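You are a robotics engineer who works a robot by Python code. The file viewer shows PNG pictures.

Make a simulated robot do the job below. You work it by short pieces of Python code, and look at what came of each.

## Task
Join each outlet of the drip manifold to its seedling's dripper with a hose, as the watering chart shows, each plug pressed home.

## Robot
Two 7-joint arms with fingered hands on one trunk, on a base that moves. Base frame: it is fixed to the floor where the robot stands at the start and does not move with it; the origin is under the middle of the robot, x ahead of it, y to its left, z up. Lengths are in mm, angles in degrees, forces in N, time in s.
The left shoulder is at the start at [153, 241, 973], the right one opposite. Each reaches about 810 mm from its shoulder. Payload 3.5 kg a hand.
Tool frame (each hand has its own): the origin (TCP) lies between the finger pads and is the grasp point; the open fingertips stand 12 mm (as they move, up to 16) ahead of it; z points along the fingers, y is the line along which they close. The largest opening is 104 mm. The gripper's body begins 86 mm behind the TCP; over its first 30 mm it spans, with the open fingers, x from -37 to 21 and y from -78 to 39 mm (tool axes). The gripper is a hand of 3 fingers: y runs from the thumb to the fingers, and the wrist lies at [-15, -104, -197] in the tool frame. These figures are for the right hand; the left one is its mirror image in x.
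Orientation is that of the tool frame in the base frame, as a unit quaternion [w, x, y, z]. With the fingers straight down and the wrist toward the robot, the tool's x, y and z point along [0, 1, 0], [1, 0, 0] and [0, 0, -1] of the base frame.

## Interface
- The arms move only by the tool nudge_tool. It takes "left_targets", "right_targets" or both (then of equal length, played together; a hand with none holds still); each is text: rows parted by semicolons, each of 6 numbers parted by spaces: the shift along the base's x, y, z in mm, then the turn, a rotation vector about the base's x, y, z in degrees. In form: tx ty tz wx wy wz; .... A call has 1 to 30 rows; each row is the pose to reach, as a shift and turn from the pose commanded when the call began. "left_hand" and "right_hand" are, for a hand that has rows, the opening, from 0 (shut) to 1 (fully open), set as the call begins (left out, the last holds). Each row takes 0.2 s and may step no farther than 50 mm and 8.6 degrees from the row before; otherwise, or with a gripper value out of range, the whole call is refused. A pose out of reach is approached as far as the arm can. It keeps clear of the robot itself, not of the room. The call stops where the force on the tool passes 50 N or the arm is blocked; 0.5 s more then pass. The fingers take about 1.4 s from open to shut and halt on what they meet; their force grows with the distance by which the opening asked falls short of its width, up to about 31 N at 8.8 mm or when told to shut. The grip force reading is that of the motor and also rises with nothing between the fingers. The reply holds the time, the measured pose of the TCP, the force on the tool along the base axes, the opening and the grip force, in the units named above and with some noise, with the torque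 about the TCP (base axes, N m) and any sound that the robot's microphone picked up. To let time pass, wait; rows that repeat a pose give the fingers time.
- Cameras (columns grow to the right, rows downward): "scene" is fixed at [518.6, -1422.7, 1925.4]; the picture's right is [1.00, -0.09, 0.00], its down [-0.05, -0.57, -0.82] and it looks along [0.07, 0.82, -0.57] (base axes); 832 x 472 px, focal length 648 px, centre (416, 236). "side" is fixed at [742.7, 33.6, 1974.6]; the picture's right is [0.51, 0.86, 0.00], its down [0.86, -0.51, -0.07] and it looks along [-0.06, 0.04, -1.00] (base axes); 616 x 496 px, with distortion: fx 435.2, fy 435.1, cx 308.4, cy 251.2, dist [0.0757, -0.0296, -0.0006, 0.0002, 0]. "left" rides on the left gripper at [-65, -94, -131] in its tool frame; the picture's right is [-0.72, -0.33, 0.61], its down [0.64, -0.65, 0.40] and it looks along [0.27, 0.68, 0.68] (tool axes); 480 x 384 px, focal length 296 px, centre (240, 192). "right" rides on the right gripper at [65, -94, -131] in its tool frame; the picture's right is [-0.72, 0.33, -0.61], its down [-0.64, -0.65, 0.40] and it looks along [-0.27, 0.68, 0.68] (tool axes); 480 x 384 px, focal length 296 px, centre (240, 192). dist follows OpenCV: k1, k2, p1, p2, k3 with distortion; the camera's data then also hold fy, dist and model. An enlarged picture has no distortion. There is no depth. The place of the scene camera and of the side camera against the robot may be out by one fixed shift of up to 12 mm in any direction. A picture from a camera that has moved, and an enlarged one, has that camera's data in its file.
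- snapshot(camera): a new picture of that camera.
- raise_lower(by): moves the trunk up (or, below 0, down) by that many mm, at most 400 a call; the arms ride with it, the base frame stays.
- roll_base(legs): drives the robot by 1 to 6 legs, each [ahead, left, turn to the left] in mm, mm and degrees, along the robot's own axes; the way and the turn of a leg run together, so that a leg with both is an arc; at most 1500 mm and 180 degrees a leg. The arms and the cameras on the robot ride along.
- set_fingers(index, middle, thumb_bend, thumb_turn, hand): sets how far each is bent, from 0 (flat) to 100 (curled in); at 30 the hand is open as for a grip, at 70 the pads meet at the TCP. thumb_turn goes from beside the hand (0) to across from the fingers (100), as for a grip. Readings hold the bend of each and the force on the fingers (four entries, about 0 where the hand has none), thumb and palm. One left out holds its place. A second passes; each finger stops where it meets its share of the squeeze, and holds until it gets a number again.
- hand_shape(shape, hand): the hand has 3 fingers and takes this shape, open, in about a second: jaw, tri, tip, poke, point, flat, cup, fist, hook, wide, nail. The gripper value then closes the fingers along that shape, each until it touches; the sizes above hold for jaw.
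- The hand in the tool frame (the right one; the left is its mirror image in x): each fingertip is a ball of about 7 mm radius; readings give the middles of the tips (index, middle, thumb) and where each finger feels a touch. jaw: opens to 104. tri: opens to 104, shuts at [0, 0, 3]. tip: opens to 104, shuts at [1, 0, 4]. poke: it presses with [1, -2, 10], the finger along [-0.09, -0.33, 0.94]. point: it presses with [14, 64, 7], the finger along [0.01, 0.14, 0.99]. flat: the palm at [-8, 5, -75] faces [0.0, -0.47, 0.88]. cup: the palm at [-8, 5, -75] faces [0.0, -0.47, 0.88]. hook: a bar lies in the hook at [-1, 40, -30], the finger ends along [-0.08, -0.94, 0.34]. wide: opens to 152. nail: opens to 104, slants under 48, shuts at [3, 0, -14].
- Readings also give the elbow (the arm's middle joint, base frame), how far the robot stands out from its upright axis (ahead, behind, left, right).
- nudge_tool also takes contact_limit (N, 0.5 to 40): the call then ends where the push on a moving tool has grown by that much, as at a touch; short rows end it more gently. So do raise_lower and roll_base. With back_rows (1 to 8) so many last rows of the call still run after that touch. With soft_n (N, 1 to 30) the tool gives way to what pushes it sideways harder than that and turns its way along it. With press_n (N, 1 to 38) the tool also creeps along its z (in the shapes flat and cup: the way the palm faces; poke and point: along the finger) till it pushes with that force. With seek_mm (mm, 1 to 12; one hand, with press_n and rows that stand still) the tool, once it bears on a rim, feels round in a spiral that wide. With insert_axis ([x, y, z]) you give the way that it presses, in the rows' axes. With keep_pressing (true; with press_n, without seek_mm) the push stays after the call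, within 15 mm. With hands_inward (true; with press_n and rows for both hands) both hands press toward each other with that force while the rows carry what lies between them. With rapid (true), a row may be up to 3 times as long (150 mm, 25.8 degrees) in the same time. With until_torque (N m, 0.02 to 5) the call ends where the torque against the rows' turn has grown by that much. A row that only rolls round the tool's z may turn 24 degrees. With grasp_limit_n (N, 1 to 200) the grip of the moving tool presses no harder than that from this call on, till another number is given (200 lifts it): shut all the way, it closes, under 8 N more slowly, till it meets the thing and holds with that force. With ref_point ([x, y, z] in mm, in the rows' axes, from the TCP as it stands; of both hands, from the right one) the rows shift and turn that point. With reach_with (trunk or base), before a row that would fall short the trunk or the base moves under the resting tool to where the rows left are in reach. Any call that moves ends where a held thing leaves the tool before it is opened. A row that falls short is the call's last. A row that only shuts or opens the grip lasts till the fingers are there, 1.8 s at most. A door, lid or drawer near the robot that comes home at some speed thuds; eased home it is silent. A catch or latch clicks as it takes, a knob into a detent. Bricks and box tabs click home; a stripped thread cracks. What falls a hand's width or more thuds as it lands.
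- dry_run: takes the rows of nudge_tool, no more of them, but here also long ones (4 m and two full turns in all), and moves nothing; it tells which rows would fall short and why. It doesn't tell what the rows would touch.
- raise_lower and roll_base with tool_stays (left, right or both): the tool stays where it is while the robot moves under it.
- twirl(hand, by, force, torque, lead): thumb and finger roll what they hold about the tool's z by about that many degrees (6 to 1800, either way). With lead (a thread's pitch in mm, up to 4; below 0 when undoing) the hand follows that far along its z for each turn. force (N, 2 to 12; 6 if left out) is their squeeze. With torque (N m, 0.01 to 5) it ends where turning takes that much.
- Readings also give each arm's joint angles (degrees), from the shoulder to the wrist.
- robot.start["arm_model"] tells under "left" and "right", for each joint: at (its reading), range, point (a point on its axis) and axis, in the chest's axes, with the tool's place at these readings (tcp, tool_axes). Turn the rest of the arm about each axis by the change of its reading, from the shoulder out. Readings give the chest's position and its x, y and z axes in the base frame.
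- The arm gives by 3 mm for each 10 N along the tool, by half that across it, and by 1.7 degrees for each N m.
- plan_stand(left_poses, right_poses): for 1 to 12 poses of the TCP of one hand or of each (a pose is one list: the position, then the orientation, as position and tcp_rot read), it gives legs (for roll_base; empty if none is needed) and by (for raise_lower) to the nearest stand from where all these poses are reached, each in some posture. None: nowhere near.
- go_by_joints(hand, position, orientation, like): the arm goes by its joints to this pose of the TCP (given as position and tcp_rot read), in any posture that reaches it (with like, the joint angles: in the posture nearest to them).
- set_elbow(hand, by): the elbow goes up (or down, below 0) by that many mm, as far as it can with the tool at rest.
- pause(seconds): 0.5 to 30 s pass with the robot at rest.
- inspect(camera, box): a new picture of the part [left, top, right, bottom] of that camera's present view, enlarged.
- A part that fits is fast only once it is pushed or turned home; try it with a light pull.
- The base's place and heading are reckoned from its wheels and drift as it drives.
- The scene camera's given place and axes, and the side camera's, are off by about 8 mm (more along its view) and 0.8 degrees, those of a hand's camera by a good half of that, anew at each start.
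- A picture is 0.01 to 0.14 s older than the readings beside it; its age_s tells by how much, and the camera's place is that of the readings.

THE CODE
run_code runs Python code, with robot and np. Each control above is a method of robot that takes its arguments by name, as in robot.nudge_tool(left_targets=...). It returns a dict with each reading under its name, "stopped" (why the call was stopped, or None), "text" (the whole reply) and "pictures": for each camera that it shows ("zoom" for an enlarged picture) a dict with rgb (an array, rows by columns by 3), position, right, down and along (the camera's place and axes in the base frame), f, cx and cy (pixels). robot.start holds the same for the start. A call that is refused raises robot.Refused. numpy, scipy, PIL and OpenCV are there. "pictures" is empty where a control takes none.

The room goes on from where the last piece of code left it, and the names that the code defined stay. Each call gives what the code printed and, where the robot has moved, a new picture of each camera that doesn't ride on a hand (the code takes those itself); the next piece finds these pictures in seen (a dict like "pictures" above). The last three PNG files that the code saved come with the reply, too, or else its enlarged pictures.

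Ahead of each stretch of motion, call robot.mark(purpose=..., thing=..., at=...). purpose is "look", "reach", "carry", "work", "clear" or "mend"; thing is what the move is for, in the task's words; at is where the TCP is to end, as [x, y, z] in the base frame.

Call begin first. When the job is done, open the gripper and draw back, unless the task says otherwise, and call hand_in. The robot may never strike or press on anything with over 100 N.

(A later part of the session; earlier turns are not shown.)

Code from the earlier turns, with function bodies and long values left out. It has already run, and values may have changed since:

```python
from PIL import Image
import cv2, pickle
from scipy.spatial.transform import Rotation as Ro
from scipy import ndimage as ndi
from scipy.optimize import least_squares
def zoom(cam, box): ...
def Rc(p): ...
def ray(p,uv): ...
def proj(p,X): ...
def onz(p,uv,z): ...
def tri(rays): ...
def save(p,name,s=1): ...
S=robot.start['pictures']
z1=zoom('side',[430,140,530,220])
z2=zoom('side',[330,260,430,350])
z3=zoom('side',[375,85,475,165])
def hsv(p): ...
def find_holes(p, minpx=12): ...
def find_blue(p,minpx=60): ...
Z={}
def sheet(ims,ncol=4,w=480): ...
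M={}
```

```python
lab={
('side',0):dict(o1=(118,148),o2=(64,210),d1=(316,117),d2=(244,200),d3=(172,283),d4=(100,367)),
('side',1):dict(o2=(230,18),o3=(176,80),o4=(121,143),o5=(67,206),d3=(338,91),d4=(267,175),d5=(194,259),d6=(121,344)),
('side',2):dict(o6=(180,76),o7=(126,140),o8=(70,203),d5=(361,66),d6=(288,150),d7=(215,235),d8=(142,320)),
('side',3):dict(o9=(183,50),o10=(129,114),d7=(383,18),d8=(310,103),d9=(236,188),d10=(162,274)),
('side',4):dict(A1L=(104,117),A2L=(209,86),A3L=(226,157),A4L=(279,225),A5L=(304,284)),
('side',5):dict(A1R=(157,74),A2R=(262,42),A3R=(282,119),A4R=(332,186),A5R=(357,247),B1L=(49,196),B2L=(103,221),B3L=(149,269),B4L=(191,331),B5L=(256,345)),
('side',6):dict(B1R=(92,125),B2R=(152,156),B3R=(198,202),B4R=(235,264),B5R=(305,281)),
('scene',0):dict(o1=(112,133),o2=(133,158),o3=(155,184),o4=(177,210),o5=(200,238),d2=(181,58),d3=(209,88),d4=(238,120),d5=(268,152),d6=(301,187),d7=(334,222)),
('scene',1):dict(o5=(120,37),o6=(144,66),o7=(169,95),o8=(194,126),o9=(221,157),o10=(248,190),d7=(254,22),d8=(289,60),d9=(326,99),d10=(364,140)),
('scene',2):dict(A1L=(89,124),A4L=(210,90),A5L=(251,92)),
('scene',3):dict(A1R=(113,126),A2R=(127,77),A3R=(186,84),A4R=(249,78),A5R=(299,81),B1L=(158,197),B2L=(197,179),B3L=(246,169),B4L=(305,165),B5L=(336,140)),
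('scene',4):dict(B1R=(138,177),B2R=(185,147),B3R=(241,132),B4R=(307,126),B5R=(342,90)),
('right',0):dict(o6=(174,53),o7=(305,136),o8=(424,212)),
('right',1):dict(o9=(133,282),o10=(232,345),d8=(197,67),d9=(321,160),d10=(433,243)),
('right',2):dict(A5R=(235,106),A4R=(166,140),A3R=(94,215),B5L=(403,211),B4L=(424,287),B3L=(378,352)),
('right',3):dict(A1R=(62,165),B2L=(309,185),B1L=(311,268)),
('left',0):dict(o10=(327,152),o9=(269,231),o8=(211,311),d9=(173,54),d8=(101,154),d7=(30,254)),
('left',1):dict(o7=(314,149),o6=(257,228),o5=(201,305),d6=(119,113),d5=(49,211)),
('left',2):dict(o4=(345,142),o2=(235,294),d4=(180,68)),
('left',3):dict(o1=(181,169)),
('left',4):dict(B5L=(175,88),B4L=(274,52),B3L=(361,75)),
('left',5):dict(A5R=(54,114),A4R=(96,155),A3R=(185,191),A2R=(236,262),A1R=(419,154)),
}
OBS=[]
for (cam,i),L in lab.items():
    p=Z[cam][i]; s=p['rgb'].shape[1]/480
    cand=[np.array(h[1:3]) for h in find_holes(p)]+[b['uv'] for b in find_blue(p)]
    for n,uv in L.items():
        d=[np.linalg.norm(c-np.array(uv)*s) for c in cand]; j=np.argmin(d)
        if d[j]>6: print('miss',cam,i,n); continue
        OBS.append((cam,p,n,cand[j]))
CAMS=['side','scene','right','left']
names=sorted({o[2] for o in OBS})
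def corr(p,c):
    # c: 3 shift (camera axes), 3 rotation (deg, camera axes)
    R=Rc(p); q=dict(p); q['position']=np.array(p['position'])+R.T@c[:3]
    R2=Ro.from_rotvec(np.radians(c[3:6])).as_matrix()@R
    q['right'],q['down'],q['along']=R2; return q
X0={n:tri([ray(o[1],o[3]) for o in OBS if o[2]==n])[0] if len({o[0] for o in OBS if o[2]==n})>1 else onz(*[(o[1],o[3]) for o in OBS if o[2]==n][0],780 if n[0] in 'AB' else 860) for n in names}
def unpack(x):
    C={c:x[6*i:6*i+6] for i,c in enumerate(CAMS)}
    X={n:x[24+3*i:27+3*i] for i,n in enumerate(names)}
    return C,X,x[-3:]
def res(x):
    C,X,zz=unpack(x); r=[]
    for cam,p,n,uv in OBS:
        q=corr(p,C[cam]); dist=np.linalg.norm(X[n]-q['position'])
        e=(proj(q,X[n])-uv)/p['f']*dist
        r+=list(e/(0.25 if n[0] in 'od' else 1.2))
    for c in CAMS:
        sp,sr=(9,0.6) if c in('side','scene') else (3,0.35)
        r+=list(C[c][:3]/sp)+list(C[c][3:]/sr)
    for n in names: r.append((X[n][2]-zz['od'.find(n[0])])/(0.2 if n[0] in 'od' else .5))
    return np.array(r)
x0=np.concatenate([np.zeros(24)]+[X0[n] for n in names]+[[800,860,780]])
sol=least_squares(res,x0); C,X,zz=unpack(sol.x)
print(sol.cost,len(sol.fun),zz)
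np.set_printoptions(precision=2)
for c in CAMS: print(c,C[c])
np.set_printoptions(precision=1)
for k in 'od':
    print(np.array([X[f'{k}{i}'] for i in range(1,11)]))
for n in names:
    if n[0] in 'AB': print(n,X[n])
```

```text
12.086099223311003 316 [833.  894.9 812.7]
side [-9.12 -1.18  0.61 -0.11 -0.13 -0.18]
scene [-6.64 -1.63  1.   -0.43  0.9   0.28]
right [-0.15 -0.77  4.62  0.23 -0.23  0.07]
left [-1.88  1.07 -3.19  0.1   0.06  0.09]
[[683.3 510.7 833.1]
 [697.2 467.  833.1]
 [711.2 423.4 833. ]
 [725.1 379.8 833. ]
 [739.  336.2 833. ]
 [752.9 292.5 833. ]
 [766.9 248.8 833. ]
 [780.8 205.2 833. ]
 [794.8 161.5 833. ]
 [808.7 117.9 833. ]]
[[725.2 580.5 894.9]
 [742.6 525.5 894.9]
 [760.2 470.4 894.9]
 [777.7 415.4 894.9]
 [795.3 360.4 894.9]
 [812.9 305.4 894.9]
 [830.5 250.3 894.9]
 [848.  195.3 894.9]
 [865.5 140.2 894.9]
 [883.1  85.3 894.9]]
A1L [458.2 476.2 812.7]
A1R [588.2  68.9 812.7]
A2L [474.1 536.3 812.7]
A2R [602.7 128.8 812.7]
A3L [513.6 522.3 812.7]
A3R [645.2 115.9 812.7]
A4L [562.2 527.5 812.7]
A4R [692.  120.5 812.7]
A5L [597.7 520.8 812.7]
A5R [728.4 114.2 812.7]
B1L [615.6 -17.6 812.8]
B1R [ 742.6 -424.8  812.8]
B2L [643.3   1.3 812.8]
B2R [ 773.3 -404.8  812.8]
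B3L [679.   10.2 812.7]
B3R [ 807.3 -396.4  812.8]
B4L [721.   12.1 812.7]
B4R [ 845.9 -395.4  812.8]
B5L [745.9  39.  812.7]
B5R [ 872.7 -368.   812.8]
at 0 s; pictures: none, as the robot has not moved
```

```python
import time
dv=X['o1']-X['o10']+X['d1']-X['d10']; dv[2]=0; dv/=np.linalg.norm(dv)
EV=dv; EU=np.array([dv[1],-dv[0],0]); EZ=np.array([0,0,1.]); RT=np.array([EU,EV,EZ]).T  # table->base
TH=np.degrees(np.arctan2(EU[1],EU[0])); print('table yaw',TH)
def T(P): return np.asarray(P,float)@RT
def B(P): return np.asarray(P,float)@RT.T
for n in names: print(n,T(X[n]),end='; ')
print()
cs=corr(S['side'],C['side']); cc=corr(S['scene'],C['scene'])
for n,(a,b) in {'tblNR':((489,421),(131,386)),'tblNL':((344,181),(408,74)),'chart_bl':((488,276),(316,313)),'chart_br':((570,377),(206,432)),'chart_tl':((542,183),(369,357))}.items():
    P,e=tri([ray(cc,a),ray(cs,b)]); print(n,T(P),np.round(e[0],1))
def ortho(p,cen,e1,e2,w,h,s=8):
    g=np.stack(np.meshgrid((np.arange(int(w*s))+.5)/s-w/2,(np.arange(int(h*s))+.5)/s-h/2),-1)
    P=cen+g[...,:1]*e1+g[...,1:]*e2; uv=proj(p,P).astype(np.float32)-.5
    return cv2.remap(p['rgb'],uv[...,0],uv[...,1],cv2.INTER_CUBIC)
q=corr(Z['side'][5],C['side'])
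ims=[]
for n in ['B5L','B4L','A5R']:
    im=ortho(q,X[n],EV,EU,70,30,10)
    for k in range(0,700,50): cv2.line(im,(k,0),(k,12),(255,0,0),1)
    ims.append(im)
save(np.vstack(ims),'a.png')
```

```text
table yaw 17.691993259434938
A1L [581.3 314.4 812.7]; A1R [ 581.3 -113.2  812.7]; A2L [614.7 366.9 812.7]; A2R [613.4 -60.4 812.7]; A3L [648.  341.5 812.7]; A3R [649.9 -85.6 812.7]; A4L [696.  331.7 812.7]; A4R [695.9 -95.5 812.7]; A5L [727.7 314.5 812.7]; A5R [ 728.6 -112.6  812.7]; B1L [ 581.2 -203.8  812.8]; B1R [ 578.4 -630.4  812.8]; B2L [ 613.3 -194.3  812.8]; B2R [ 613.7 -620.7  812.8]; B3L [ 650.  -196.6  812.7]; B3R [ 648.6 -623.   812.8]; B4L [ 690.6 -207.6  812.7]; B4R [ 685.8 -633.8  812.8]; B5L [ 722.4 -189.5  812.7]; B5R [ 719.6 -615.8  812.8]; d1 [867.3 332.6 894.9]; d10 [ 867.2 -187.1  894.9]; d2 [867.2 275.  894.9]; d3 [867.2 217.1 894.9]; d4 [867.2 159.4 894.9]; d5 [867.2 101.6 894.9]; d6 [867.3  43.9 894.9]; d7 [867.2 -13.9 894.9]; d8 [867.2 -71.7 894.9]; d9 [ 867.2 -129.4  894.9]; o1 [806.2 278.9 833.1]; o10 [ 806.2 -133.4  833. ]; o2 [806.2 233.1 833.1]; o3 [806.2 187.3 833. ]; o4 [806.2 141.4 833. ]; o5 [806.2  95.7 833. ]; o6 [806.2  49.8 833. ]; o7 [806.2   4.  833. ]; o8 [806.3 -41.8 833. ]; o9 [806.3 -87.6 833. ]; 
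tblNR [ 541.1 -701.6  801. ] 0.4
tblNL [543.1 407.  811.8] 1.2
chart_bl [ 777.  -242.8  796.6] 4.0
chart_br [ 768.2 -660.4  805.4] 3.1
chart_tl [ 912.1 -233.3 1062.4] 7.5
at 0 s; pictures: a.png
```

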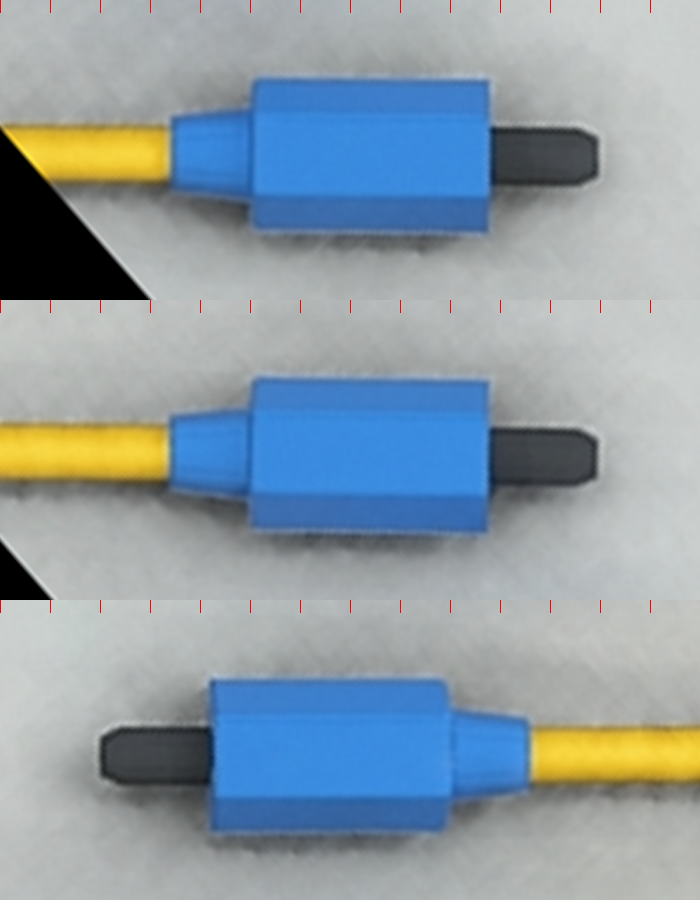

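```python
AM=robot.start['arm_model']
def rotm(ax,deg):
    ax=np.asarray(ax,float); return Ro.from_rotvec(ax/np.linalg.norm(ax)*np.radians(deg)).as_matrix()
def fk(h,q,full=False):
    m=AM[h]; R=np.eye(3); t=np.zeros(3); pts=[]; axs=[]
    for i in range(7):
        p=np.array(m['point'][i]); a=np.array(m['axis'][i]); pts.append(R@p+t); axs.append(R@a)
        Ri=rotm(a,q[i]-m['at'][i]); t=t+R@(p-Ri@p); R=R@Ri
    P=R@np.array(m['tcp'])+t; Rt=R@np.array(m['tool_axes']).T
    return (P,Rt,np.array(pts),np.array(axs)) if full else (P,Rt)
def ik(h,P,R,q0,wq=0.02,qpref=None,iters=60):
    lo,hi=np.array(AM[h]['range']).T; q=np.clip(np.array(q0,float),lo,hi); mid=(lo+hi)/2; half=(hi-lo)/2
    for it in range(iters):
        p,r,pts,axs=fk(h,q,True)
        e=np.r_[(P-p)/200,Ro.from_matrix(R@r.T).as_rotvec()]
        J=np.vstack([np.cross(axs,p-pts).T/200,axs.T])
        Ji=J.T@np.linalg.inv(J@J.T+1e-3*np.eye(6))
        g=-((q-mid)/half)**5*0.3 if it<iters-10 else np.zeros(7)
        dq=Ji@e+(np.eye(7)-np.linalg.pinv(J)@J)@g
        dq*=min(1,0.3/max(np.abs(dq).max(),1e-9)); q=np.clip(q+np.degrees(dq),lo,hi)
    p,r=fk(h,q); return q,np.linalg.norm(p-P),np.degrees(np.linalg.norm(Ro.from_matrix(R@r.T).as_rotvec())),np.min(np.minimum(q-lo,hi-q))
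SG={'left':1,'right':-1}
def R_pick(h,al):   # table frame; plug tip points to the hand's own side
    s=SG[h]; y=np.array([1.,0,0]); z=np.array([0,s*np.sin(np.radians(al)),-np.cos(np.radians(al))]); return np.array([np.cross(y,z),y,z]).T
def R_ins(h,al,psi): # psi: heading of tool z, inward from +u
    s=SG[h]; return rotm([0,0,1],s*(90-psi))@rotm([1,0,0],-s*90)@R_pick(h,al)
print(R_ins('right',35,0),R_ins('left',35,0),sep='\n')
TX={n:T(X[n]) for n in names}
for zc in (1150,1230,1310):
  for ub in (220,290):
    ch=np.array([ub,130,zc]); out=[]
    for h,picks,socks in (('left',['A5L','A1L'],['d1','o1','o3','d4']),('right',['A5R','A1R'],['o2','d3','o6','d5'])):
        q=AM[h]['at']
        for n in picks:
            q,e,er,mg=ik(h,TX[n]-ch,R_pick(h,35),q); out.append(f'{n}:{e:.0f}/{mg:.0f}')
            if zc==1230 and ub==290: print(h,n,q,fk(h,q,True)[2][3]+ch)
        for n in socks:
            for psi in (15,45):
                q,e,er,mg=ik(h,TX[n]+[0,0,15]-ch,R_ins(h,35,psi),q); out.append(f'{n},{psi}:{e:.0f}/{mg:.0f}')
                if zc==1230 and ub==290: print(h,n,psi,q,fk(h,q,True)[2][3]+ch)
    print(zc,ub,' '.join(out))
```

```text
[[ 0.6  0.   0.8]
 [ 0.  -1.   0. ]
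 [ 0.8  0.  -0.6]]
[[-0.6  0.   0.8]
 [ 0.   1.  -0. ]
 [-0.8  0.  -0.6]]
1150 220 A5L:0/20 A1L:0/9 d1,15:0/27 d1,45:0/41 o1,15:0/21 o1,45:0/36 o3,15:0/14 o3,45:0/28 d4,15:0/10 d4,45:0/26 A5R:0/23 A1R:0/14 o2,15:107/0 o2,45:0/7 d3,15:524/0 d3,45:1084/0 o6,15:637/0 o6,45:636/0 d5,15:734/0 d5,45:732/0
1150 290 A5L:0/14 A1L:0/7 d1,15:0/26 d1,45:0/36 o1,15:0/21 o1,45:0/30 o3,15:0/14 o3,45:0/29 d4,15:0/11 d4,45:0/27 A5R:0/21 A1R:0/4 o2,15:30/0 o2,45:0/7 d3,15:7/0 d3,45:0/12 o6,15:0/15 o6,45:27/0 d5,15:0/20 d5,45:0/1
1230 220 A5L:0/26 A1L:0/9 d1,15:0/23 d1,45:0/39 o1,15:0/19 o1,45:0/33 o3,15:0/12 o3,45:0/25 d4,15:0/8 d4,45:0/23 A5R:0/17 A1R:0/12 o2,15:191/0 o2,45:0/8 d3,15:139/0 d3,45:0/8 o6,15:0/14 o6,45:0/27 d5,15:0/8 d5,45:0/23
left A5L [ 56.   24.4 -95.5  96.7  12.3 -98.9  68.5] [ 546.   469.2 1067.6]
left A1L [-11.7   8.3 -41.  120.9 -49.4 -92.4  20.6] [270.3 395.2 930.7]
left d1 15 [ 15.9   1.2 -19.1  94.3 -39.9 -65.5 117.6] [418.9 367.3 947.3]
left d1 45 [ 14.3  17.3 -15.3  98.    2.1 -46.6  87.6] [408.6 452.9 955.6]
left o1 15 [  5.5  -2.1 -26.3  93.3 -52.8 -63.8 130.2] [364.4 346.5 932.9]
left o1 45 [  2.2  11.1 -19.1 100.6 -14.4 -40.4  96. ] [348.7 419.4 933.5]
left o3 15 [ 13.   -8.5 -38.6  80.8 -57.4 -72.9 140.5] [398.2 308.  947. ]
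left o3 45 [  7.    3.8 -30.6  95.  -29.9 -45.8 108.8] [371.1 375.7 933.3]
left d4 15 [ 29.  -11.7 -41.2  71.9 -48.2 -78.8 138.4] [469.9 290.8 985.3]
left d4 45 [ 23.    2.5 -35.8  88.8 -22.8 -54.9 109.5] [449.3 366.9 961. ]
right A5R [  79.8   26.  -127.6  101.5 -150.8   85.7  -90.5] [ 583.4 -222.3 1162.9]
right A1R [  80.7   19.5 -143.4  126.3 -150.2  102.7  -62.2] [ 592.4 -195.3 1160.5]
right o2 15 [  58.6  -23.  -120.    34.5 -156.9   85.9    7.7] [ 531.3   30.2 1078.4]
right o2 45 [  73.9  -12.6 -131.6   69.9 -163.9   70.9   13.7] [ 582.9  -23.7 1131.3]
right d3 15 [  69.3  -23.  -118.1   34.  -149.5   81.5    1. ] [ 555.7   30.6 1122.7]
right d3 45 [  81.6   -7.6 -125.9   69.7 -159.5   64.1    5.5] [ 600.2  -47.4 1170.4]
right o6 15 [  78.    -0.  -134.3   84.5 -150.6   90.8   29.7] [ 600.8  -89.8 1147.6]
right o6 45 [  88.5    5.8 -147.    97.4 -164.    70.6   36.6] [ 610.9 -125.2 1197.9]
right d5 15 [  82.5   -5.9 -126.8   71.6 -144.5   85.8   16.4] [ 602.9  -56.5 1174.4]
right d5 45 [  89.5    8.3 -134.9   88.7 -164.    62.8   16.2] [ 611.2 -134.2 1207.3]
1230 290 A5L:0/16 A1L:0/23 d1,15:0/24 d1,45:0/40 o1,15:0/21 o1,45:0/34 o3,15:0/14 o3,45:0/27 d4,15:0/11 d4,45:0/26 A5R:0/13 A1R:0/4 o2,15:90/0 o2,45:0/0 d3,15:63/0 d3,45:0/4 o6,15:0/13 o6,45:5/0 d5,15:0/17 d5,45:9/0
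1310 220 A5L:0/35 A1L:0/28 d1,15:0/19 d1,45:0/35 o1,15:0/16 o1,45:0/26 o3,15:0/5 o3,45:0/17 d4,15:18/3 d4,45:0/16 A5R:0/13 A1R:0/6 o2,15:186/4 o2,45:35/1 d3,15:135/5 d3,45:34/2 o6,15:0/8 o6,45:4/0 d5,15:46/0 d5,45:0/24
1310 290 A5L:0/27 A1L:0/32 d1,15:0/22 d1,45:0/37 o1,15:0/18 o1,45:0/28 o3,15:0/12 o3,45:0/20 d4,15:0/9 d4,45:0/21 A5R:0/8 A1R:0/5 o2,15:133/0 o2,45:0/0 d3,15:100/0 d3,45:0/0 o6,15:0/7 o6,45:8/0 d5,15:0/12 d5,45:2/0
at 0 s; pictures: none, as the robot has not moved
```

```python
QN=[15,10,-35,100,-25,-75,80]
def quat(R):
    q=Ro.from_matrix(R).as_quat(); q=np.r_[q[3],q[:3]]; return list(q*(1 if q[0]>=0 else -1))
def qmat(q): return Ro.from_quat([q[1],q[2],q[3],q[0]]).as_matrix()
for zc,ub,vb in ((1200,250,165),(1240,250,165),(1280,250,165),(1240,290,165),(1280,290,165)):
    ch=np.array([ub,vb,zc]); out=[]
    for h,picks,socks in (('left',['A5L','A3L','A2L','A1L'],['d1','o1','o3','d4']),('right',['A5R','A3R','A2R','A1R'],['o2','d3','o6','d5'])):
        for n in picks:
            q,e,er,mg=ik(h,TX[n]-ch,R_pick(h,35),QN); out.append(f'{n}:{e:.0f}/{mg:.0f}')
            if zc==1280 and ub==250: print(h,n,q,fk(h,q,True)[2][3]+ch)
        for n in socks:
            for psi in (20,35):
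                q,e,er,mg=ik(h,TX[n]+[0,0,15]-ch,R_ins(h,35,psi),QN); out.append(f'{n},{psi}:{e:.0f}/{mg:.0f}')
    print(zc,ub,' '.join(out))
print(robot.plan_stand(left_poses=[list(X['A5L'])+quat(RT@R_pick('left',35)),list(X['A1L'])+quat(RT@R_pick('left',35)),list(X['d1']+[0,0,15])+quat(RT@R_ins('left',35,25)),list(X['d4']+[0,0,15])+quat(RT@R_ins('left',35,25))],
 right_poses=[list(X['A5R'])+quat(RT@R_pick('right',35)),list(X['A1R'])+quat(RT@R_pick('right',35)),list(X['o2']+[0,0,15])+quat(RT@R_ins('right',35,25)),list(X['o6']+[0,0,15])+quat(RT@R_ins('right',35,25))])['text'])
```

```text
1200 250 A5L:0/23 A3L:0/21 A2L:0/23 A1L:0/18 d1,20:0/24 d1,35:0/31 o1,20:0/20 o1,35:0/27 o3,20:0/13 o3,35:0/20 d4,20:0/10 d4,35:0/17 A5R:0/28 A3R:0/28 A2R:0/25 A1R:0/16 o2,20:0/2 o2,35:0/11 d3,20:0/3 d3,35:0/12 o6,20:0/21 o6,35:0/27 d5,20:0/16 d5,35:0/23
1240 250 A5L:0/26 A3L:0/24 A2L:0/26 A1L:0/21 d1,20:0/23 d1,35:0/30 o1,20:0/19 o1,35:0/25 o3,20:0/12 o3,35:0/18 d4,20:0/8 d4,35:0/16 A5R:0/33 A3R:0/31 A2R:0/29 A1R:0/23 o2,20:10/0 o2,35:0/9 d3,20:0/0 d3,35:0/10 o6,20:0/19 o6,35:0/25 d5,20:0/16 d5,35:0/22
left A5L [ 27.    4.4 -51.2  73.3 -25.7 -83.9  37.9] [ 423.3  406.4 1018.7]
left A3L [  5.7   4.7 -38.2  94.5 -40.3 -83.5  26.8] [322.6 412.6 981.7]
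left A2L [ -2.4   7.  -34.5 102.9 -42.4 -81.7  24. ] [280.8 426.3 977.9]
left A1L [ -6.    0.7 -39.5 102.1 -50.9 -84.4  26.3] [260.3 391.  977.5]
right A5R [ 21.1  21.1 -42.5  85.  -19.  -76.5  31.7] [ 393.4 -166.2 1018.6]
right A3R [  3.9  15.7 -34.1 100.6 -32.  -80.3  25.7] [ 313.6 -141.5  987.6]
right A2R [ -3.5  10.4 -32.7 105.2 -39.8 -80.6  23.5] [ 275.9 -114.7  979.7]
right A1R [-10.1  20.5 -30.2 113.3 -35.  -79.2  25.9] [ 244.1 -167.5  992.5]
1280 250 A5L:0/27 A3L:0/28 A2L:0/30 A1L:0/24 d1,20:0/22 d1,35:0/28 o1,20:0/18 o1,35:0/22 o3,20:0/10 o3,35:0/16 d4,20:0/6 d4,35:0/14 A5R:0/39 A3R:0/35 A2R:0/33 A1R:0/31 o2,20:112/0 o2,35:0/6 d3,20:79/0 d3,35:0/8 o6,20:0/18 o6,35:0/22 d5,20:0/14 d5,35:0/20
1240 290 A5L:0/23 A3L:0/24 A2L:0/26 A1L:0/22 d1,20:0/24 d1,35:0/31 o1,20:0/20 o1,35:0/26 o3,20:0/13 o3,35:0/20 d4,20:0/10 d4,35:0/17 A5R:0/31 A3R:0/29 A2R:0/25 A1R:0/17 o2,20:0/2 o2,35:0/11 d3,20:0/4 d3,35:0/13 o6,20:0/20 o6,35:0/26 d5,20:0/17 d5,35:0/23
1280 290 A5L:0/26 A3L:0/27 A2L:0/30 A1L:0/24 d1,20:0/23 d1,35:0/29 o1,20:0/19 o1,35:0/23 o3,20:0/12 o3,35:0/18 d4,20:0/9 d4,35:0/16 A5R:0/36 A3R:0/35 A2R:0/33 A1R:0/25 o2,20:8/0 o2,35:0/9 d3,20:0/2 d3,35:0/11 o6,20:0/19 o6,35:0/23 d5,20:0/16 d5,35:0/22
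legs: [[75.0, 300.0, 0.0]]
by: 0.0
at 0 s; pictures: scene, side
```

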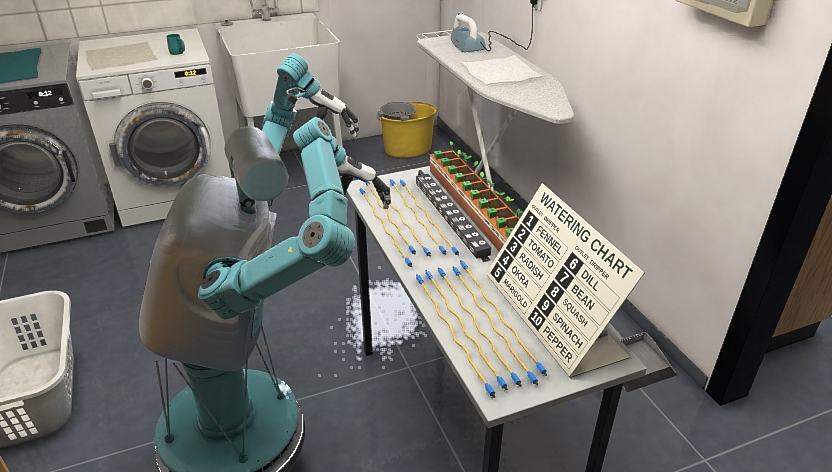

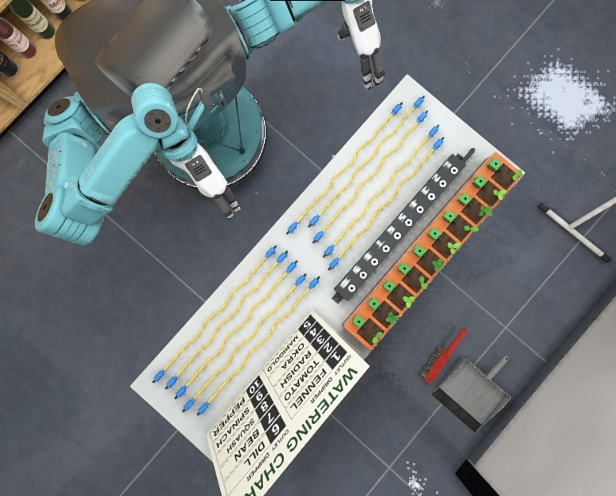

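```python
AL=35
def brief(r,keys=('position','wrist_force','grip_width','gripper_force','joint angles')):
    print('t',r['time_s'],'stopped',r['stopped'])
    for h in ('left','right'): print(' ',h,*[f"{k}={r.get(h+'_'+k)}" for k in keys])
robot.mark(purpose='reach',thing='first hose',at=[470,-288,1000])
r=robot.raise_lower(by=250,tool_stays='both'); brief(r); print(r['chest position'],r['chest axes'])
ST=r
if not r['stopped']:
    ch=np.array(r['chest position']); Rch=np.array(r['chest axes']).T
    for h,P in (('right',[470,-288,1000]),('left',[470,139,1000])):
        q,e,er,mg=ik(h,Rch.T@(np.array(P)-ch),Rch.T@R_pick(h,AL),QN); print(h,q,e,mg, fk(h,q,True)[2][3]+ch)
```

```text
t 4.3 stopped None
  left position=[393.3, 354.7, 1079.6] wrist_force=[0.7, -1.5, -0.7] grip_width=103.5 gripper_force=0.1 joint angles=[126.7, 92.7, -108.0, 136.7, 71.8, -73.2, 46.7]
  right position=[470.3, -27.9, 1068.6] wrist_force=[0.1, -0.4, 0.1] grip_width=103.4 gripper_force=0.0 joint angles=[104.4, 21.0, -91.5, 112.9, -119.3, 89.7, -87.6]
[37.7, 0.2, 1231.2] [[0.9941, 0.0, -0.1081], [0.0, 1.0, 0.0], [0.1081, 0.0, 0.9941]]
right [  26.9   -0.4  -11.   125.3  -32.7 -106.3  -21.3] 9.845568954283847e-14 8.689985234109258 [ 219.  -232.8  974.9]
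left [  29.   -16.9  -28.8  111.8  -51.3 -107.9  -10.7] 2.360884497795176e-13 6.083461913764442 [217.6 139.7 994.5]
at 4 s; pictures: scene, side
```

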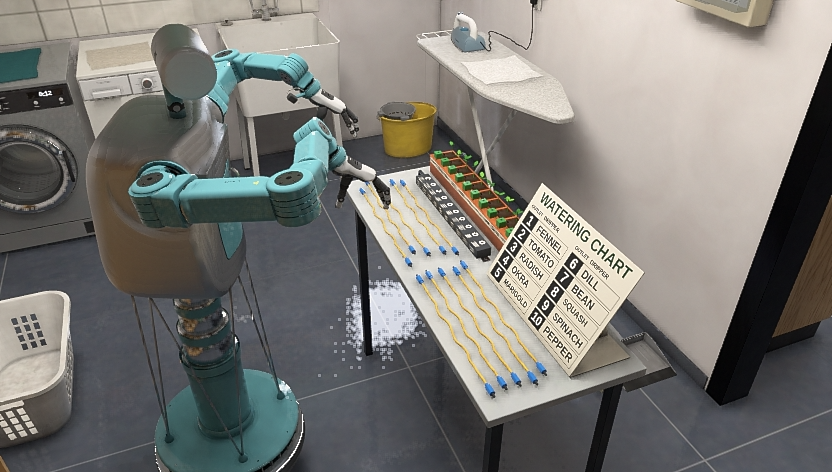

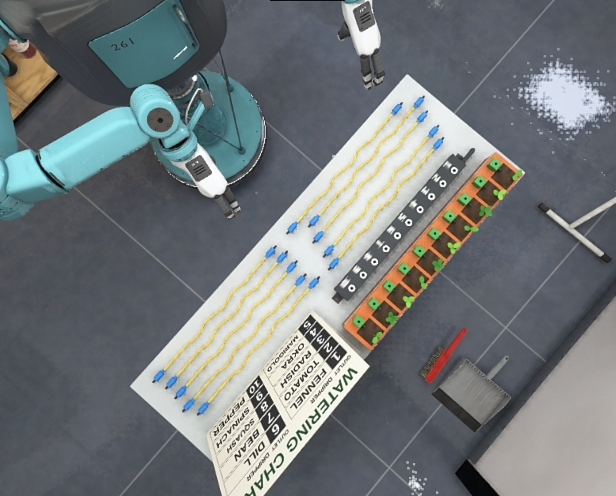

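```python
like=[35,15,-50,105,-15,-95,25]
robot.mark(purpose='reach',thing='first hose',at=[470,-288,960])
r=robot.go_by_joints(hand='right',position=[470,-288,960],orientation=quat(R_pick('right',AL)),like=like); brief(r)
if not r['stopped']:
    robot.mark(purpose='reach',thing='first hose',at=[470,139,960])
    r=robot.go_by_joints(hand='left',position=[470,139,960],orientation=quat(R_pick('left',AL)),like=like); brief(r)
if not r['stopped']:
    r=robot.hand_shape(shape='tip',hand='right')
    r=robot.hand_shape(shape='tip',hand='left'); print(r['text'])
ST=r
```

```text
t 9.3 stopped None
  left position=[393.5, 354.8, 1080.0] wrist_force=[0.2, 0.2, -0.1] grip_width=103.5 gripper_force=0.0 joint angles=[126.7, 92.7, -107.9, 136.7, 72.0, -73.3, 46.7]
  right position=[470.9, -288.1, 959.9] wrist_force=[-0.3, -0.6, 0.0] grip_width=103.6 gripper_force=0.1 joint angles=[31.3, 26.5, -31.7, 123.3, -10.6, -110.7, 12.0]
t 12.1 stopped None
  left position=[469.4, 138.3, 960.5] wrist_force=[-0.1, -1.1, 0.5] grip_width=103.5 gripper_force=0.1 joint angles=[99.3, 15.9, -112.7, 109.8, 49.7, -103.2, 85.0]
  right position=[471.1, -287.9, 960.2] wrist_force=[-0.3, -0.2, -0.7] grip_width=103.6 gripper_force=0.0 joint angles=[31.3, 26.4, -31.8, 123.2, -10.7, -110.5, 12.0]
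time_s: 13.9
left_position: [469.5, 138.3, 960.5]
left_tcp_rot: [-0.213, 0.674, 0.675, 0.212]
left_wrist_force: [0.0, -0.6, -0.4]
left_ft_torque: [0.01, -0.05, 0.01]
left_grip_width: 97.6
left_gripper_force: 0.1
left_shape: tip
left_bend: [31.0, 92.0, 30.0, 97.0]
left_finger forces: [0.0, 0.0, 0.0, 0.0, 0.1, 0.0]
left_fingertips: [[-0.1, 57.8, 2.6], [9.0, -3.6, -46.0], [0.0, -59.2, 2.5]]
left_joint angles: [99.3, 16.0, -112.6, 109.9, 49.7, -103.1, 85.0]
left_elbow: [354.7, 299.6, 1234.7]
right_position: [471.1, -287.9, 960.2]
right_tcp_rot: [0.213, 0.675, 0.674, -0.213]
right_wrist_force: [-0.4, 0.5, -0.3]
right_ft_torque: [0.05, 0.01, 0.0]
right_grip_width: 97.8
right_gripper_force: 0.0
right_shape: tip
right_bend: [31.0, 93.0, 30.0, 97.0]
right_finger forces: [0.0, 0.1, 0.1, 0.0, 0.0, 0.0]
right_fingertips: [[0.1, 58.3, 1.9], [-8.9, -3.5, -46.4], [-0.8, -60.4, 2.1]]
right_joint angles: [31.3, 26.4, -31.8, 123.2, -10.7, -110.5, 12.0]
right_elbow: [200.0, -361.9, 987.6]
trunk travel left (down, up): [-325.0, 429.0]
robot x, y, heading: [2.3, 4.6, -0.0]
stands out: [538.0, 240.0, 360.0, 433.0]
chest position: [37.8, 0.7, 1231.6]
chest axes: [[0.9942, 0.0, -0.1077], [0.0, 1.0, 0.0], [0.1077, 0.0, 0.9942]]
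at 14 s; pictures: scene, side
```

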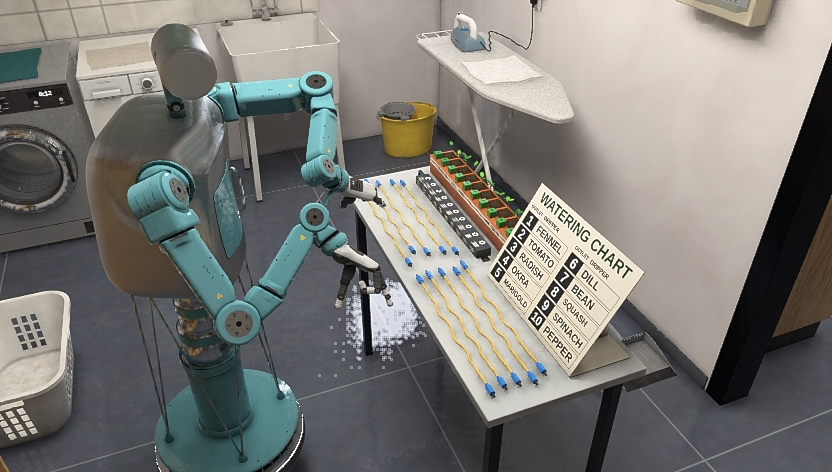

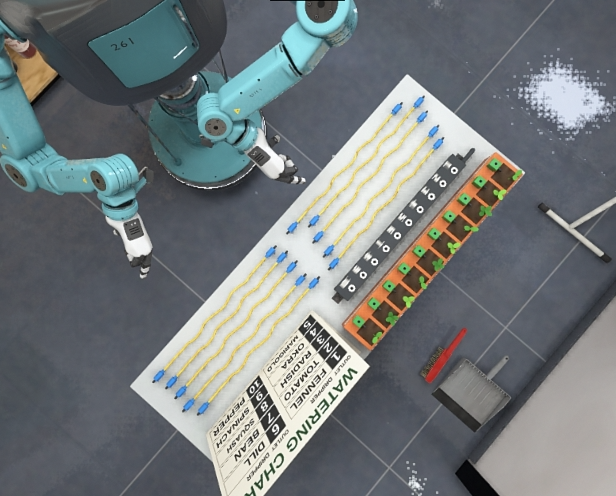

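```python
ST2=ST
a=robot.snapshot(camera='left')['pictures']['left']; b=robot.snapshot(camera='right')['pictures']['right']
save(np.hstack([a['rgb'],b['rgb']]),'a.png',1.3)
H2={'left':a,'right':b}
def zoom_at(cam,P,half,base=None):
    p=base if base is not None else (corr(S[cam],C[cam]))
    uv=proj(p,P); hh,ww=p['rgb'].shape[:2]; d=np.linalg.norm(P-p['position']); r=half*p['f']/d
    ry=max(r,hh/12); rx=ry*ww/hh
    return zoom(cam,[max(0,uv[0]-rx),max(0,uv[1]-ry),min(ww,uv[0]+rx),min(hh,uv[1]+ry)])
def tool(r,h): return np.array(r[h+'_position']),qmat(r[h+'_tcp_rot'])
ims=[];HZ={}
for h in ('right','left'):
    P,R=tool(ST,h)
    for cam in ('scene','side'):
        p=zoom_at(cam,P+R@[0,-10,-50],110); HZ[h,cam]=p; q=corr(p,C[cam]); im=p['rgb'].copy()
        for t in ST[h+'_fingertips']:
            W=P+R@t; uv=proj(q,W); cv2.circle(im,tuple(int(x*16) for x in uv),int(16*7*q['f']/np.linalg.norm(W-q['position'])),(255,0,0),1,cv2.LINE_AA,4)
        ims.append(im)
save(sheet(ims,2,700),'b.png')
```

```text
at 17 s; pictures: a.png, b.png
```

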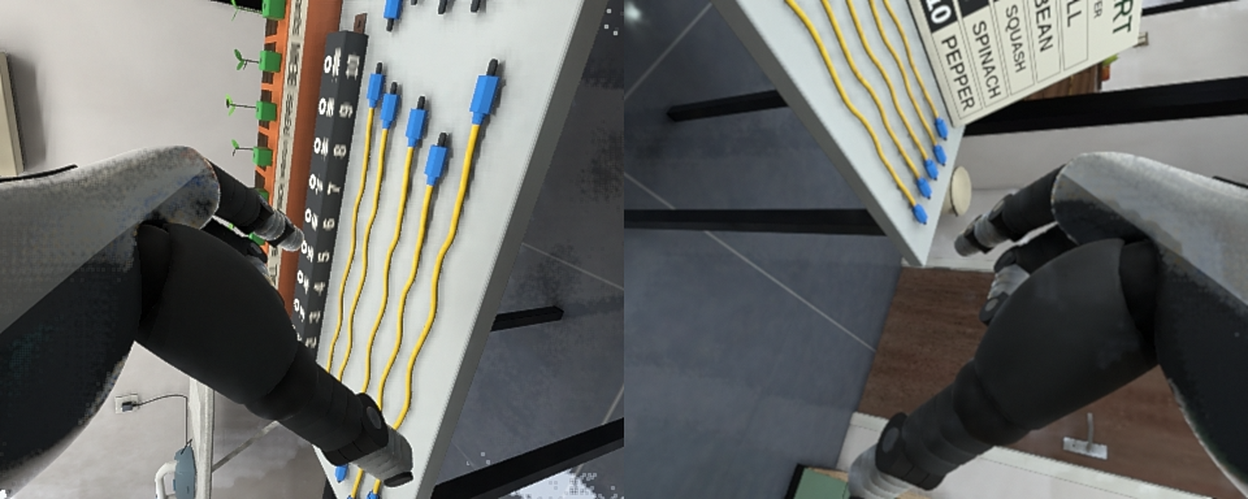

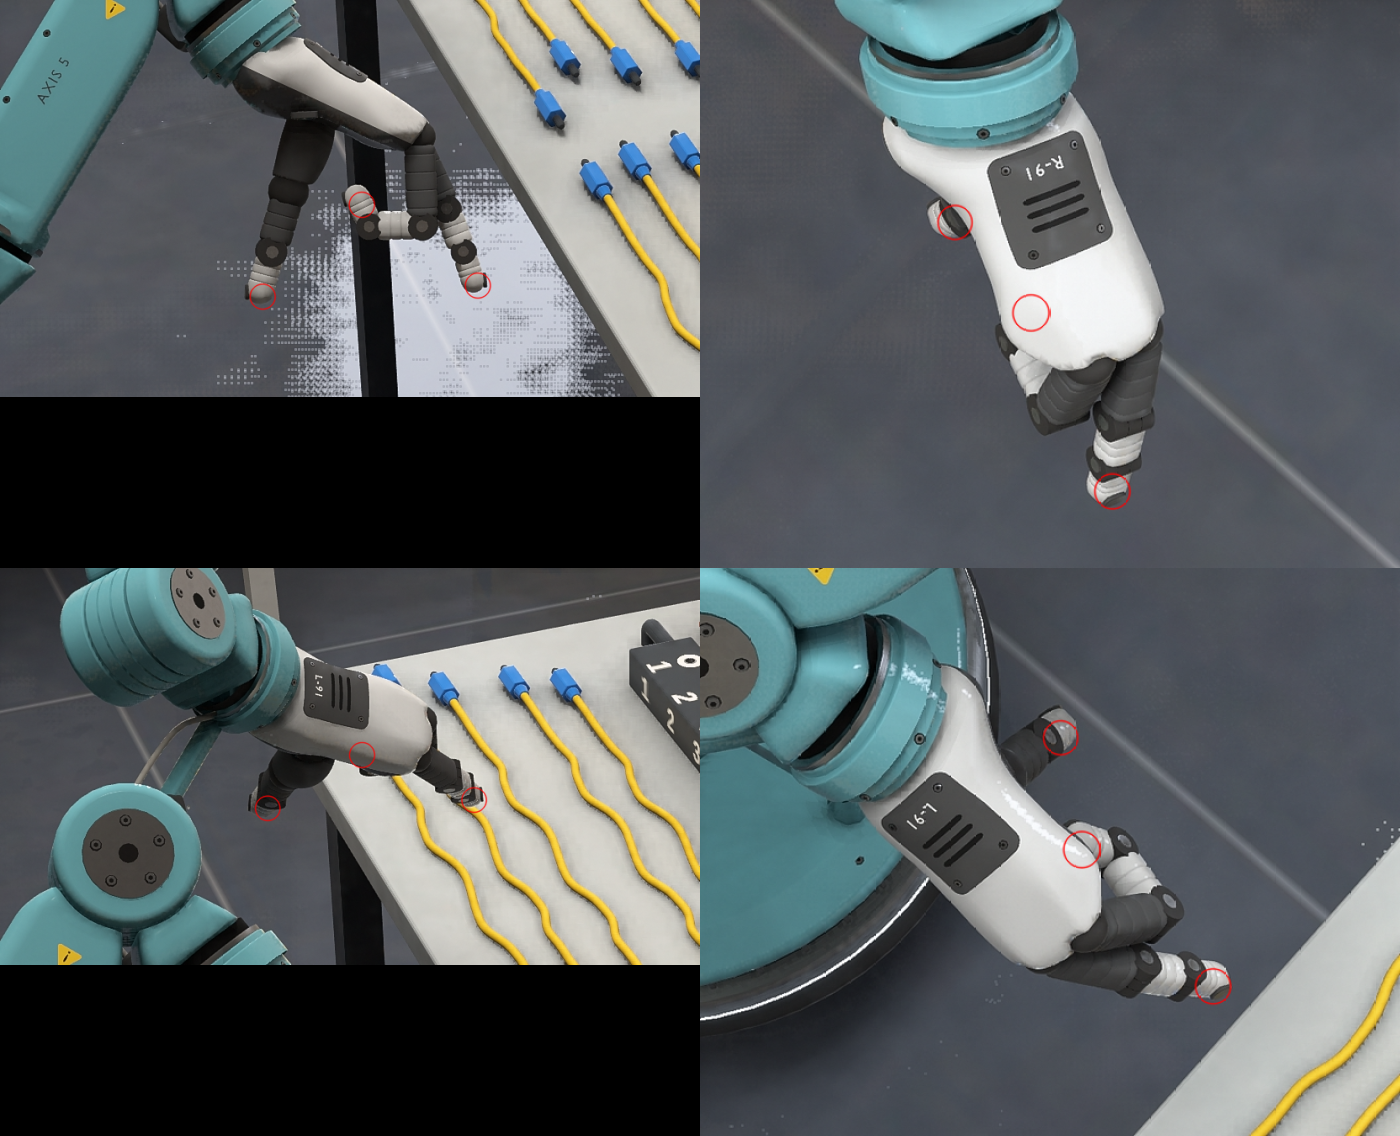

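```python
def wcorr(p,W):
    # odometry frame -> world, W=(dx,dy,dth deg) about pivot PIV
    if W is None: return p
    Rz=rotm([0,0,1],W[2]) if abs(W[2])>0 else np.eye(3); q=dict(p)
    q['position']=Rz@(np.array(p['position'])-PIV)+PIV+[W[0],W[1],0]
    for k in ('right','down','along'): q[k]=Rz@np.array(p[k])
    return q
PIV=np.array([700.,300,0]); WS={0:np.zeros(3)}; STAND=0
def cam_w(cam,p,st=None):
    q=corr(p,C[cam])
    return wcorr(q,WS[STAND if st is None else st]) if cam in('left','right') else q
def landmarks(cam,use,tol=6,tile=(100,80),show=False):
    base=robot.snapshot(camera=cam)['pictures'][cam]; q=cam_w(cam,base); hh,ww=base['rgb'].shape[:2]
    todo={}
    for n in use:
        if (X[n]-q['position'])@q['along']<30: continue
        uv=proj(q,X[n])
        if 4<uv[0]<ww-4 and 4<uv[1]<hh-4: todo[n]=uv
    out=[];ims=[]
    while todo:
        n0=min(todo,key=lambda n:todo[n][1]); u,v=todo[n0]
        near=[uv for uv in todo.values() if abs(uv[0]-u)<tile[0]-36 and uv[1]-v<tile[1]-36]; near=np.array(near)
        uc=np.clip((near[:,0].min()+near[:,0].max())/2,u-tile[0]/2+18,u+tile[0]/2-18); vc=(near[:,1].min()+near[:,1].max())/2
        x0=np.clip(uc-tile[0]/2,0,ww-tile[0]); y0=np.clip(vc-tile[1]/2,0,hh-tile[1])
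        p=zoom(cam,[x0,y0,x0+tile[0],y0+tile[1]]); pq=cam_w(cam,p); im=p['rgb'].copy()
        hs=find_holes(p); bl=[b for b in find_blue(p) if not b['edge']]
        for n in list(todo):
            uu,vv=todo[n]
            if n!=n0 and not(x0+14<uu<x0+tile[0]-14 and y0+14<vv<y0+tile[1]-14): continue
            todo.pop(n); pr=proj(pq,X[n]); d=np.linalg.norm(X[n]-pq['position']); s=pq['f']/d
            if n[0] in 'od': cand=[np.array(h[1:3]) for h in hs if h[0]==n[0]]
            else:
                ca=abs(ray(pq,pr)[1]@EV); area=(24*14.5+8*8)*np.sqrt(1-ca*ca)+150*ca
                cand=[b['uv'] for b in bl if 0.8<b['n']/s/s/area<1.6]
            if not cand: continue
            e=[np.linalg.norm(c-pr)/s for c in cand]; j=int(np.argmin(e))
            if e[j]<tol:
                out.append((n,p,cand[j],(cand[j]-pr)/s)); cv2.drawMarker(im,tuple(int(x) for x in cand[j]),(255,0,0),cv2.MARKER_CROSS,20,2)
        ims.append(im)
    if show and ims: save(sheet(ims,4,300),show)
    return base,out
VIEWS=[]   # hand views: dict(cam,st,obs)
for cam in ('left','right'):
    VIEWS.append(dict(cam=cam,st=0,obs=[(n,p,uv) for c,p,n,uv in OBS if c==cam]))
FIX=[o for o in OBS if o[0] in('side','scene')]
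for cam,f in (('left','a.png'),('right','b.png')):
    base,out=landmarks(cam,names,tol=8,show=f)
    print(cam,[(n,np.round(e,1).tolist()) for n,p,uv,e in out])
    VIEWS.append(dict(cam=cam,st=0,obs=[(n,p,uv) for n,p,uv,e in out]))
```

```text
left [('d10', [2.5, -2.7]), ('o9', [2.4, -2.4]), ('A4R', [3.4, -2.0]), ('A5R', [3.6, -2.2]), ('A1R', [2.4, -2.0]), ('A3R', [3.3, -2.0]), ('d7', [2.4, -2.2]), ('o8', [2.5, -2.3]), ('A2R', [3.2, -1.7]), ('o6', [2.5, -2.4]), ('o7', [2.4, -2.4]), ('o4', [2.6, -2.6])]
right [('B3R', [-1.5, 2.4]), ('B4R', [-1.7, 2.8]), ('B5R', [-1.7, 3.0]), ('B1R', [-1.1, 1.7]), ('B2R', [-1.4, 2.1])]
at 21 s; pictures: a.png, b.png
```

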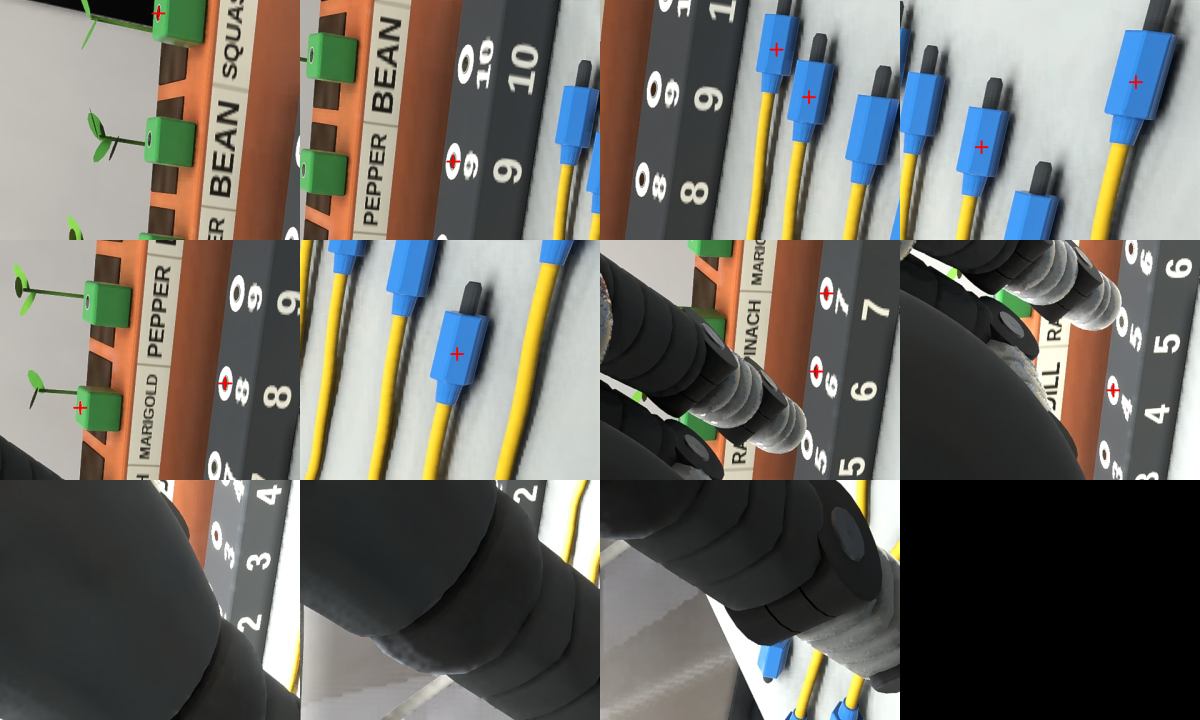

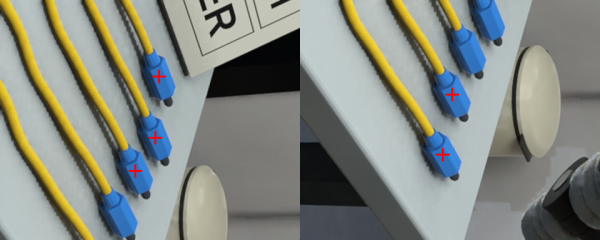

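```python
def BA(verbose=True):
    global C,X,WS,ZZ,TX,EU,EV,RT,TH,VN
    rows=[]
    for cam,p,n,uv in FIX: rows.append((CAMS.index(cam),-1,0,names.index(n),Rc(p),np.array(p['position']),(uv-[p['cx'],p['cy']])/p['f']))
    for k,V in enumerate(VIEWS):
        if not V['obs']: continue
        Rm=Ro.from_matrix([Rc(p) for n,p,uv in V['obs']]).mean().as_matrix(); tm=np.mean([p['position'] for n,p,uv in V['obs']],0)
        for n,p,uv in V['obs']: rows.append((CAMS.index(V['cam']),k,V['st'],names.index(n),Rm,tm,(uv-[p['cx'],p['cy']])/p['f']))
    ci,vi,si,li=[np.array([r[i] for r in rows]) for i in range(4)]; R0,t0,xy=[np.array([r[i] for r in rows]) for i in (4,5,6)]
    sig=np.array([0.15 if names[i][0] in 'od' else 0.8 for i in li]); nL=len(names); nV=len(VIEWS); nS=len(WS)
    grp=np.array(['od'.find(n[0]) for n in names])
    def unp(x):
        c=x[:24].reshape(4,6); Xs=x[24:24+3*nL].reshape(-1,3); o=24+3*nL
        return c,Xs,x[o:o+3],np.vstack([x[o+3:o+3+6*nV].reshape(-1,6),np.zeros(6)]),np.vstack([np.zeros(3),x[o+3+6*nV:].reshape(-1,3)])
    def f(x):
        c,Xs,zz,vn,w=unp(x); P=Xs[li]; ww=w[si]
        P=Ro.from_rotvec(np.c_[np.zeros((len(li),2)),-np.radians(ww[:,2])]).apply(P-PIV-np.c_[ww[:,:2],np.zeros(len(li))])+PIV
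        cc=c[ci]+vn[vi]; Pc=np.einsum('nij,nj->ni',R0,P-t0)-cc[:,:3]; Pc=Ro.from_rotvec(np.radians(cc[:,3:])).apply(Pc)
        e=(Pc[:,:2]/Pc[:,2:]-xy)*Pc[:,2:]/sig[:,None]
        pr=c/np.array([[9,9,12,.6,.6,.6]]*2+[[3,3,4,.35,.35,.35]]*2)
        return np.r_[e.ravel(),pr.ravel(),(Xs[:,2]-zz[grp])/np.where(grp<0,.4,.1),(vn[:-1]/[.3,.3,.3,.07,.07,.07]).ravel(),(w[1:]/[20,20,2]).ravel()]
    x0=np.r_[np.concatenate([C[c] for c in CAMS]),np.concatenate([X[n] for n in names]),[X['o1'][2],X['d1'][2],X['B1L'][2]],np.zeros(6*nV),np.concatenate([WS[s] for s in range(nS)])[3:]]
    s=least_squares(f,x0,loss='soft_l1',f_scale=2); c,Xs,ZZ,vn,w=unp(s.x); VN=vn
    C={k:c[i] for i,k in enumerate(CAMS)}; X={n:Xs[i] for i,n in enumerate(names)}; WS={i:w[i] for i in range(nS)}
    dv=X['o1']-X['o10']+X['d1']-X['d10']; dv[2]=0; EV=dv/np.linalg.norm(dv); EU=np.array([EV[1],-EV[0],0]); RT=np.array([EU,EV,EZ]).T; TH=np.degrees(np.arctan2(EU[1],EU[0]))
    TX={n:T(X[n]) for n in names}
    if verbose:
        cov=np.linalg.inv(s.jac.T@s.jac); sd=np.sqrt(np.diag(cov))
        with np.printoptions(precision=2):
            print('cost',round(s.cost,1),'n',len(rows),'z',ZZ,sd[24+3*nL:27+3*nL],'TH',round(TH,2),'o1',TX['o1'],'o10',TX['o10'],'d1',TX['d1'])
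            for i,k in enumerate(CAMS): print(' ',k,C[k],'+-',sd[6*i:6*i+6])
            print(' W',WS,'view noise max',np.abs(vn).max(0))
BA()
def leg_to(Pw,heading):
    x,y,th=ST['robot x, y, heading']; d=(rotm([0,0,1],-th) if th else np.eye(3))@(np.array([Pw[0]-x,Pw[1]-y,0])); a=np.radians(heading-th)
    if abs(a)<1e-4: return [d[0],d[1],0.]
    M=np.array([[np.sin(a),-(1-np.cos(a))],[1-np.cos(a),np.sin(a)]])/a; s=np.linalg.solve(M,d[:2]); return [float(s[0]),float(s[1]),float(heading-th)]
leg=leg_to(B([255,180,0]),TH); print(leg)
robot.mark(purpose='reach',thing='first hose',at=list(B([725,-108,960])))
r=robot.roll_base(legs=[leg]); brief(r); ST=r; print(r['robot x, y, heading'],T(r['left_position']),T(r['right_position']))
```

```text
cost 23.3 n 143 z [830.07 892.51 809.41] [1.22 1.23 1.19] TH 17.58 o1 [810.84 282.53 830.08] o10 [ 810.89 -133.11  830.06] d1 [872.29 336.72 892.51]
  side [-9.8  -0.25 -5.45  0.   -0.25 -0.29] +- [2.76 3.17 2.56 0.12 0.13 0.12]
  scene [ -8.23   2.21 -10.98  -0.48   0.76   0.3 ] +- [4.42 2.53 4.69 0.07 0.13 0.13]
  right [-0.35 -0.84  5.69  0.19 -0.28 -0.04] +- [1.75 2.24 2.38 0.2  0.14 0.15]
  left [-3.76  1.53 -2.47  0.12  0.03 -0.02] +- [1.64 1.94 2.24 0.13 0.13 0.09]
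 W {0: array([0., 0., 0.])} view noise max [0.02 0.02 0.05 0.03 0.01 0.03]
[222.39760276073596, 213.49127543813384, 17.578072447330353]
t 23.4 stopped None
  left position=[595.6, 514.5, 959.4] wrist_force=[-0.6, -0.6, -0.1] grip_width=97.6 gripper_force=0.0 joint angles=[99.3, 16.0, -112.6, 109.9, 49.7, -103.1, 84.9]
  right position=[724.4, 107.7, 959.1] wrist_force=[-0.8, -0.2, 0.2] grip_width=97.8 gripper_force=0.1 joint angles=[31.2, 26.4, -31.9, 123.2, -10.7, -110.5, 12.1]
[188.6, 238.7, 17.2] [723.2 310.6 959.4] [ 723.1 -116.1  959.1]
at 23 s; pictures: scene, side
```

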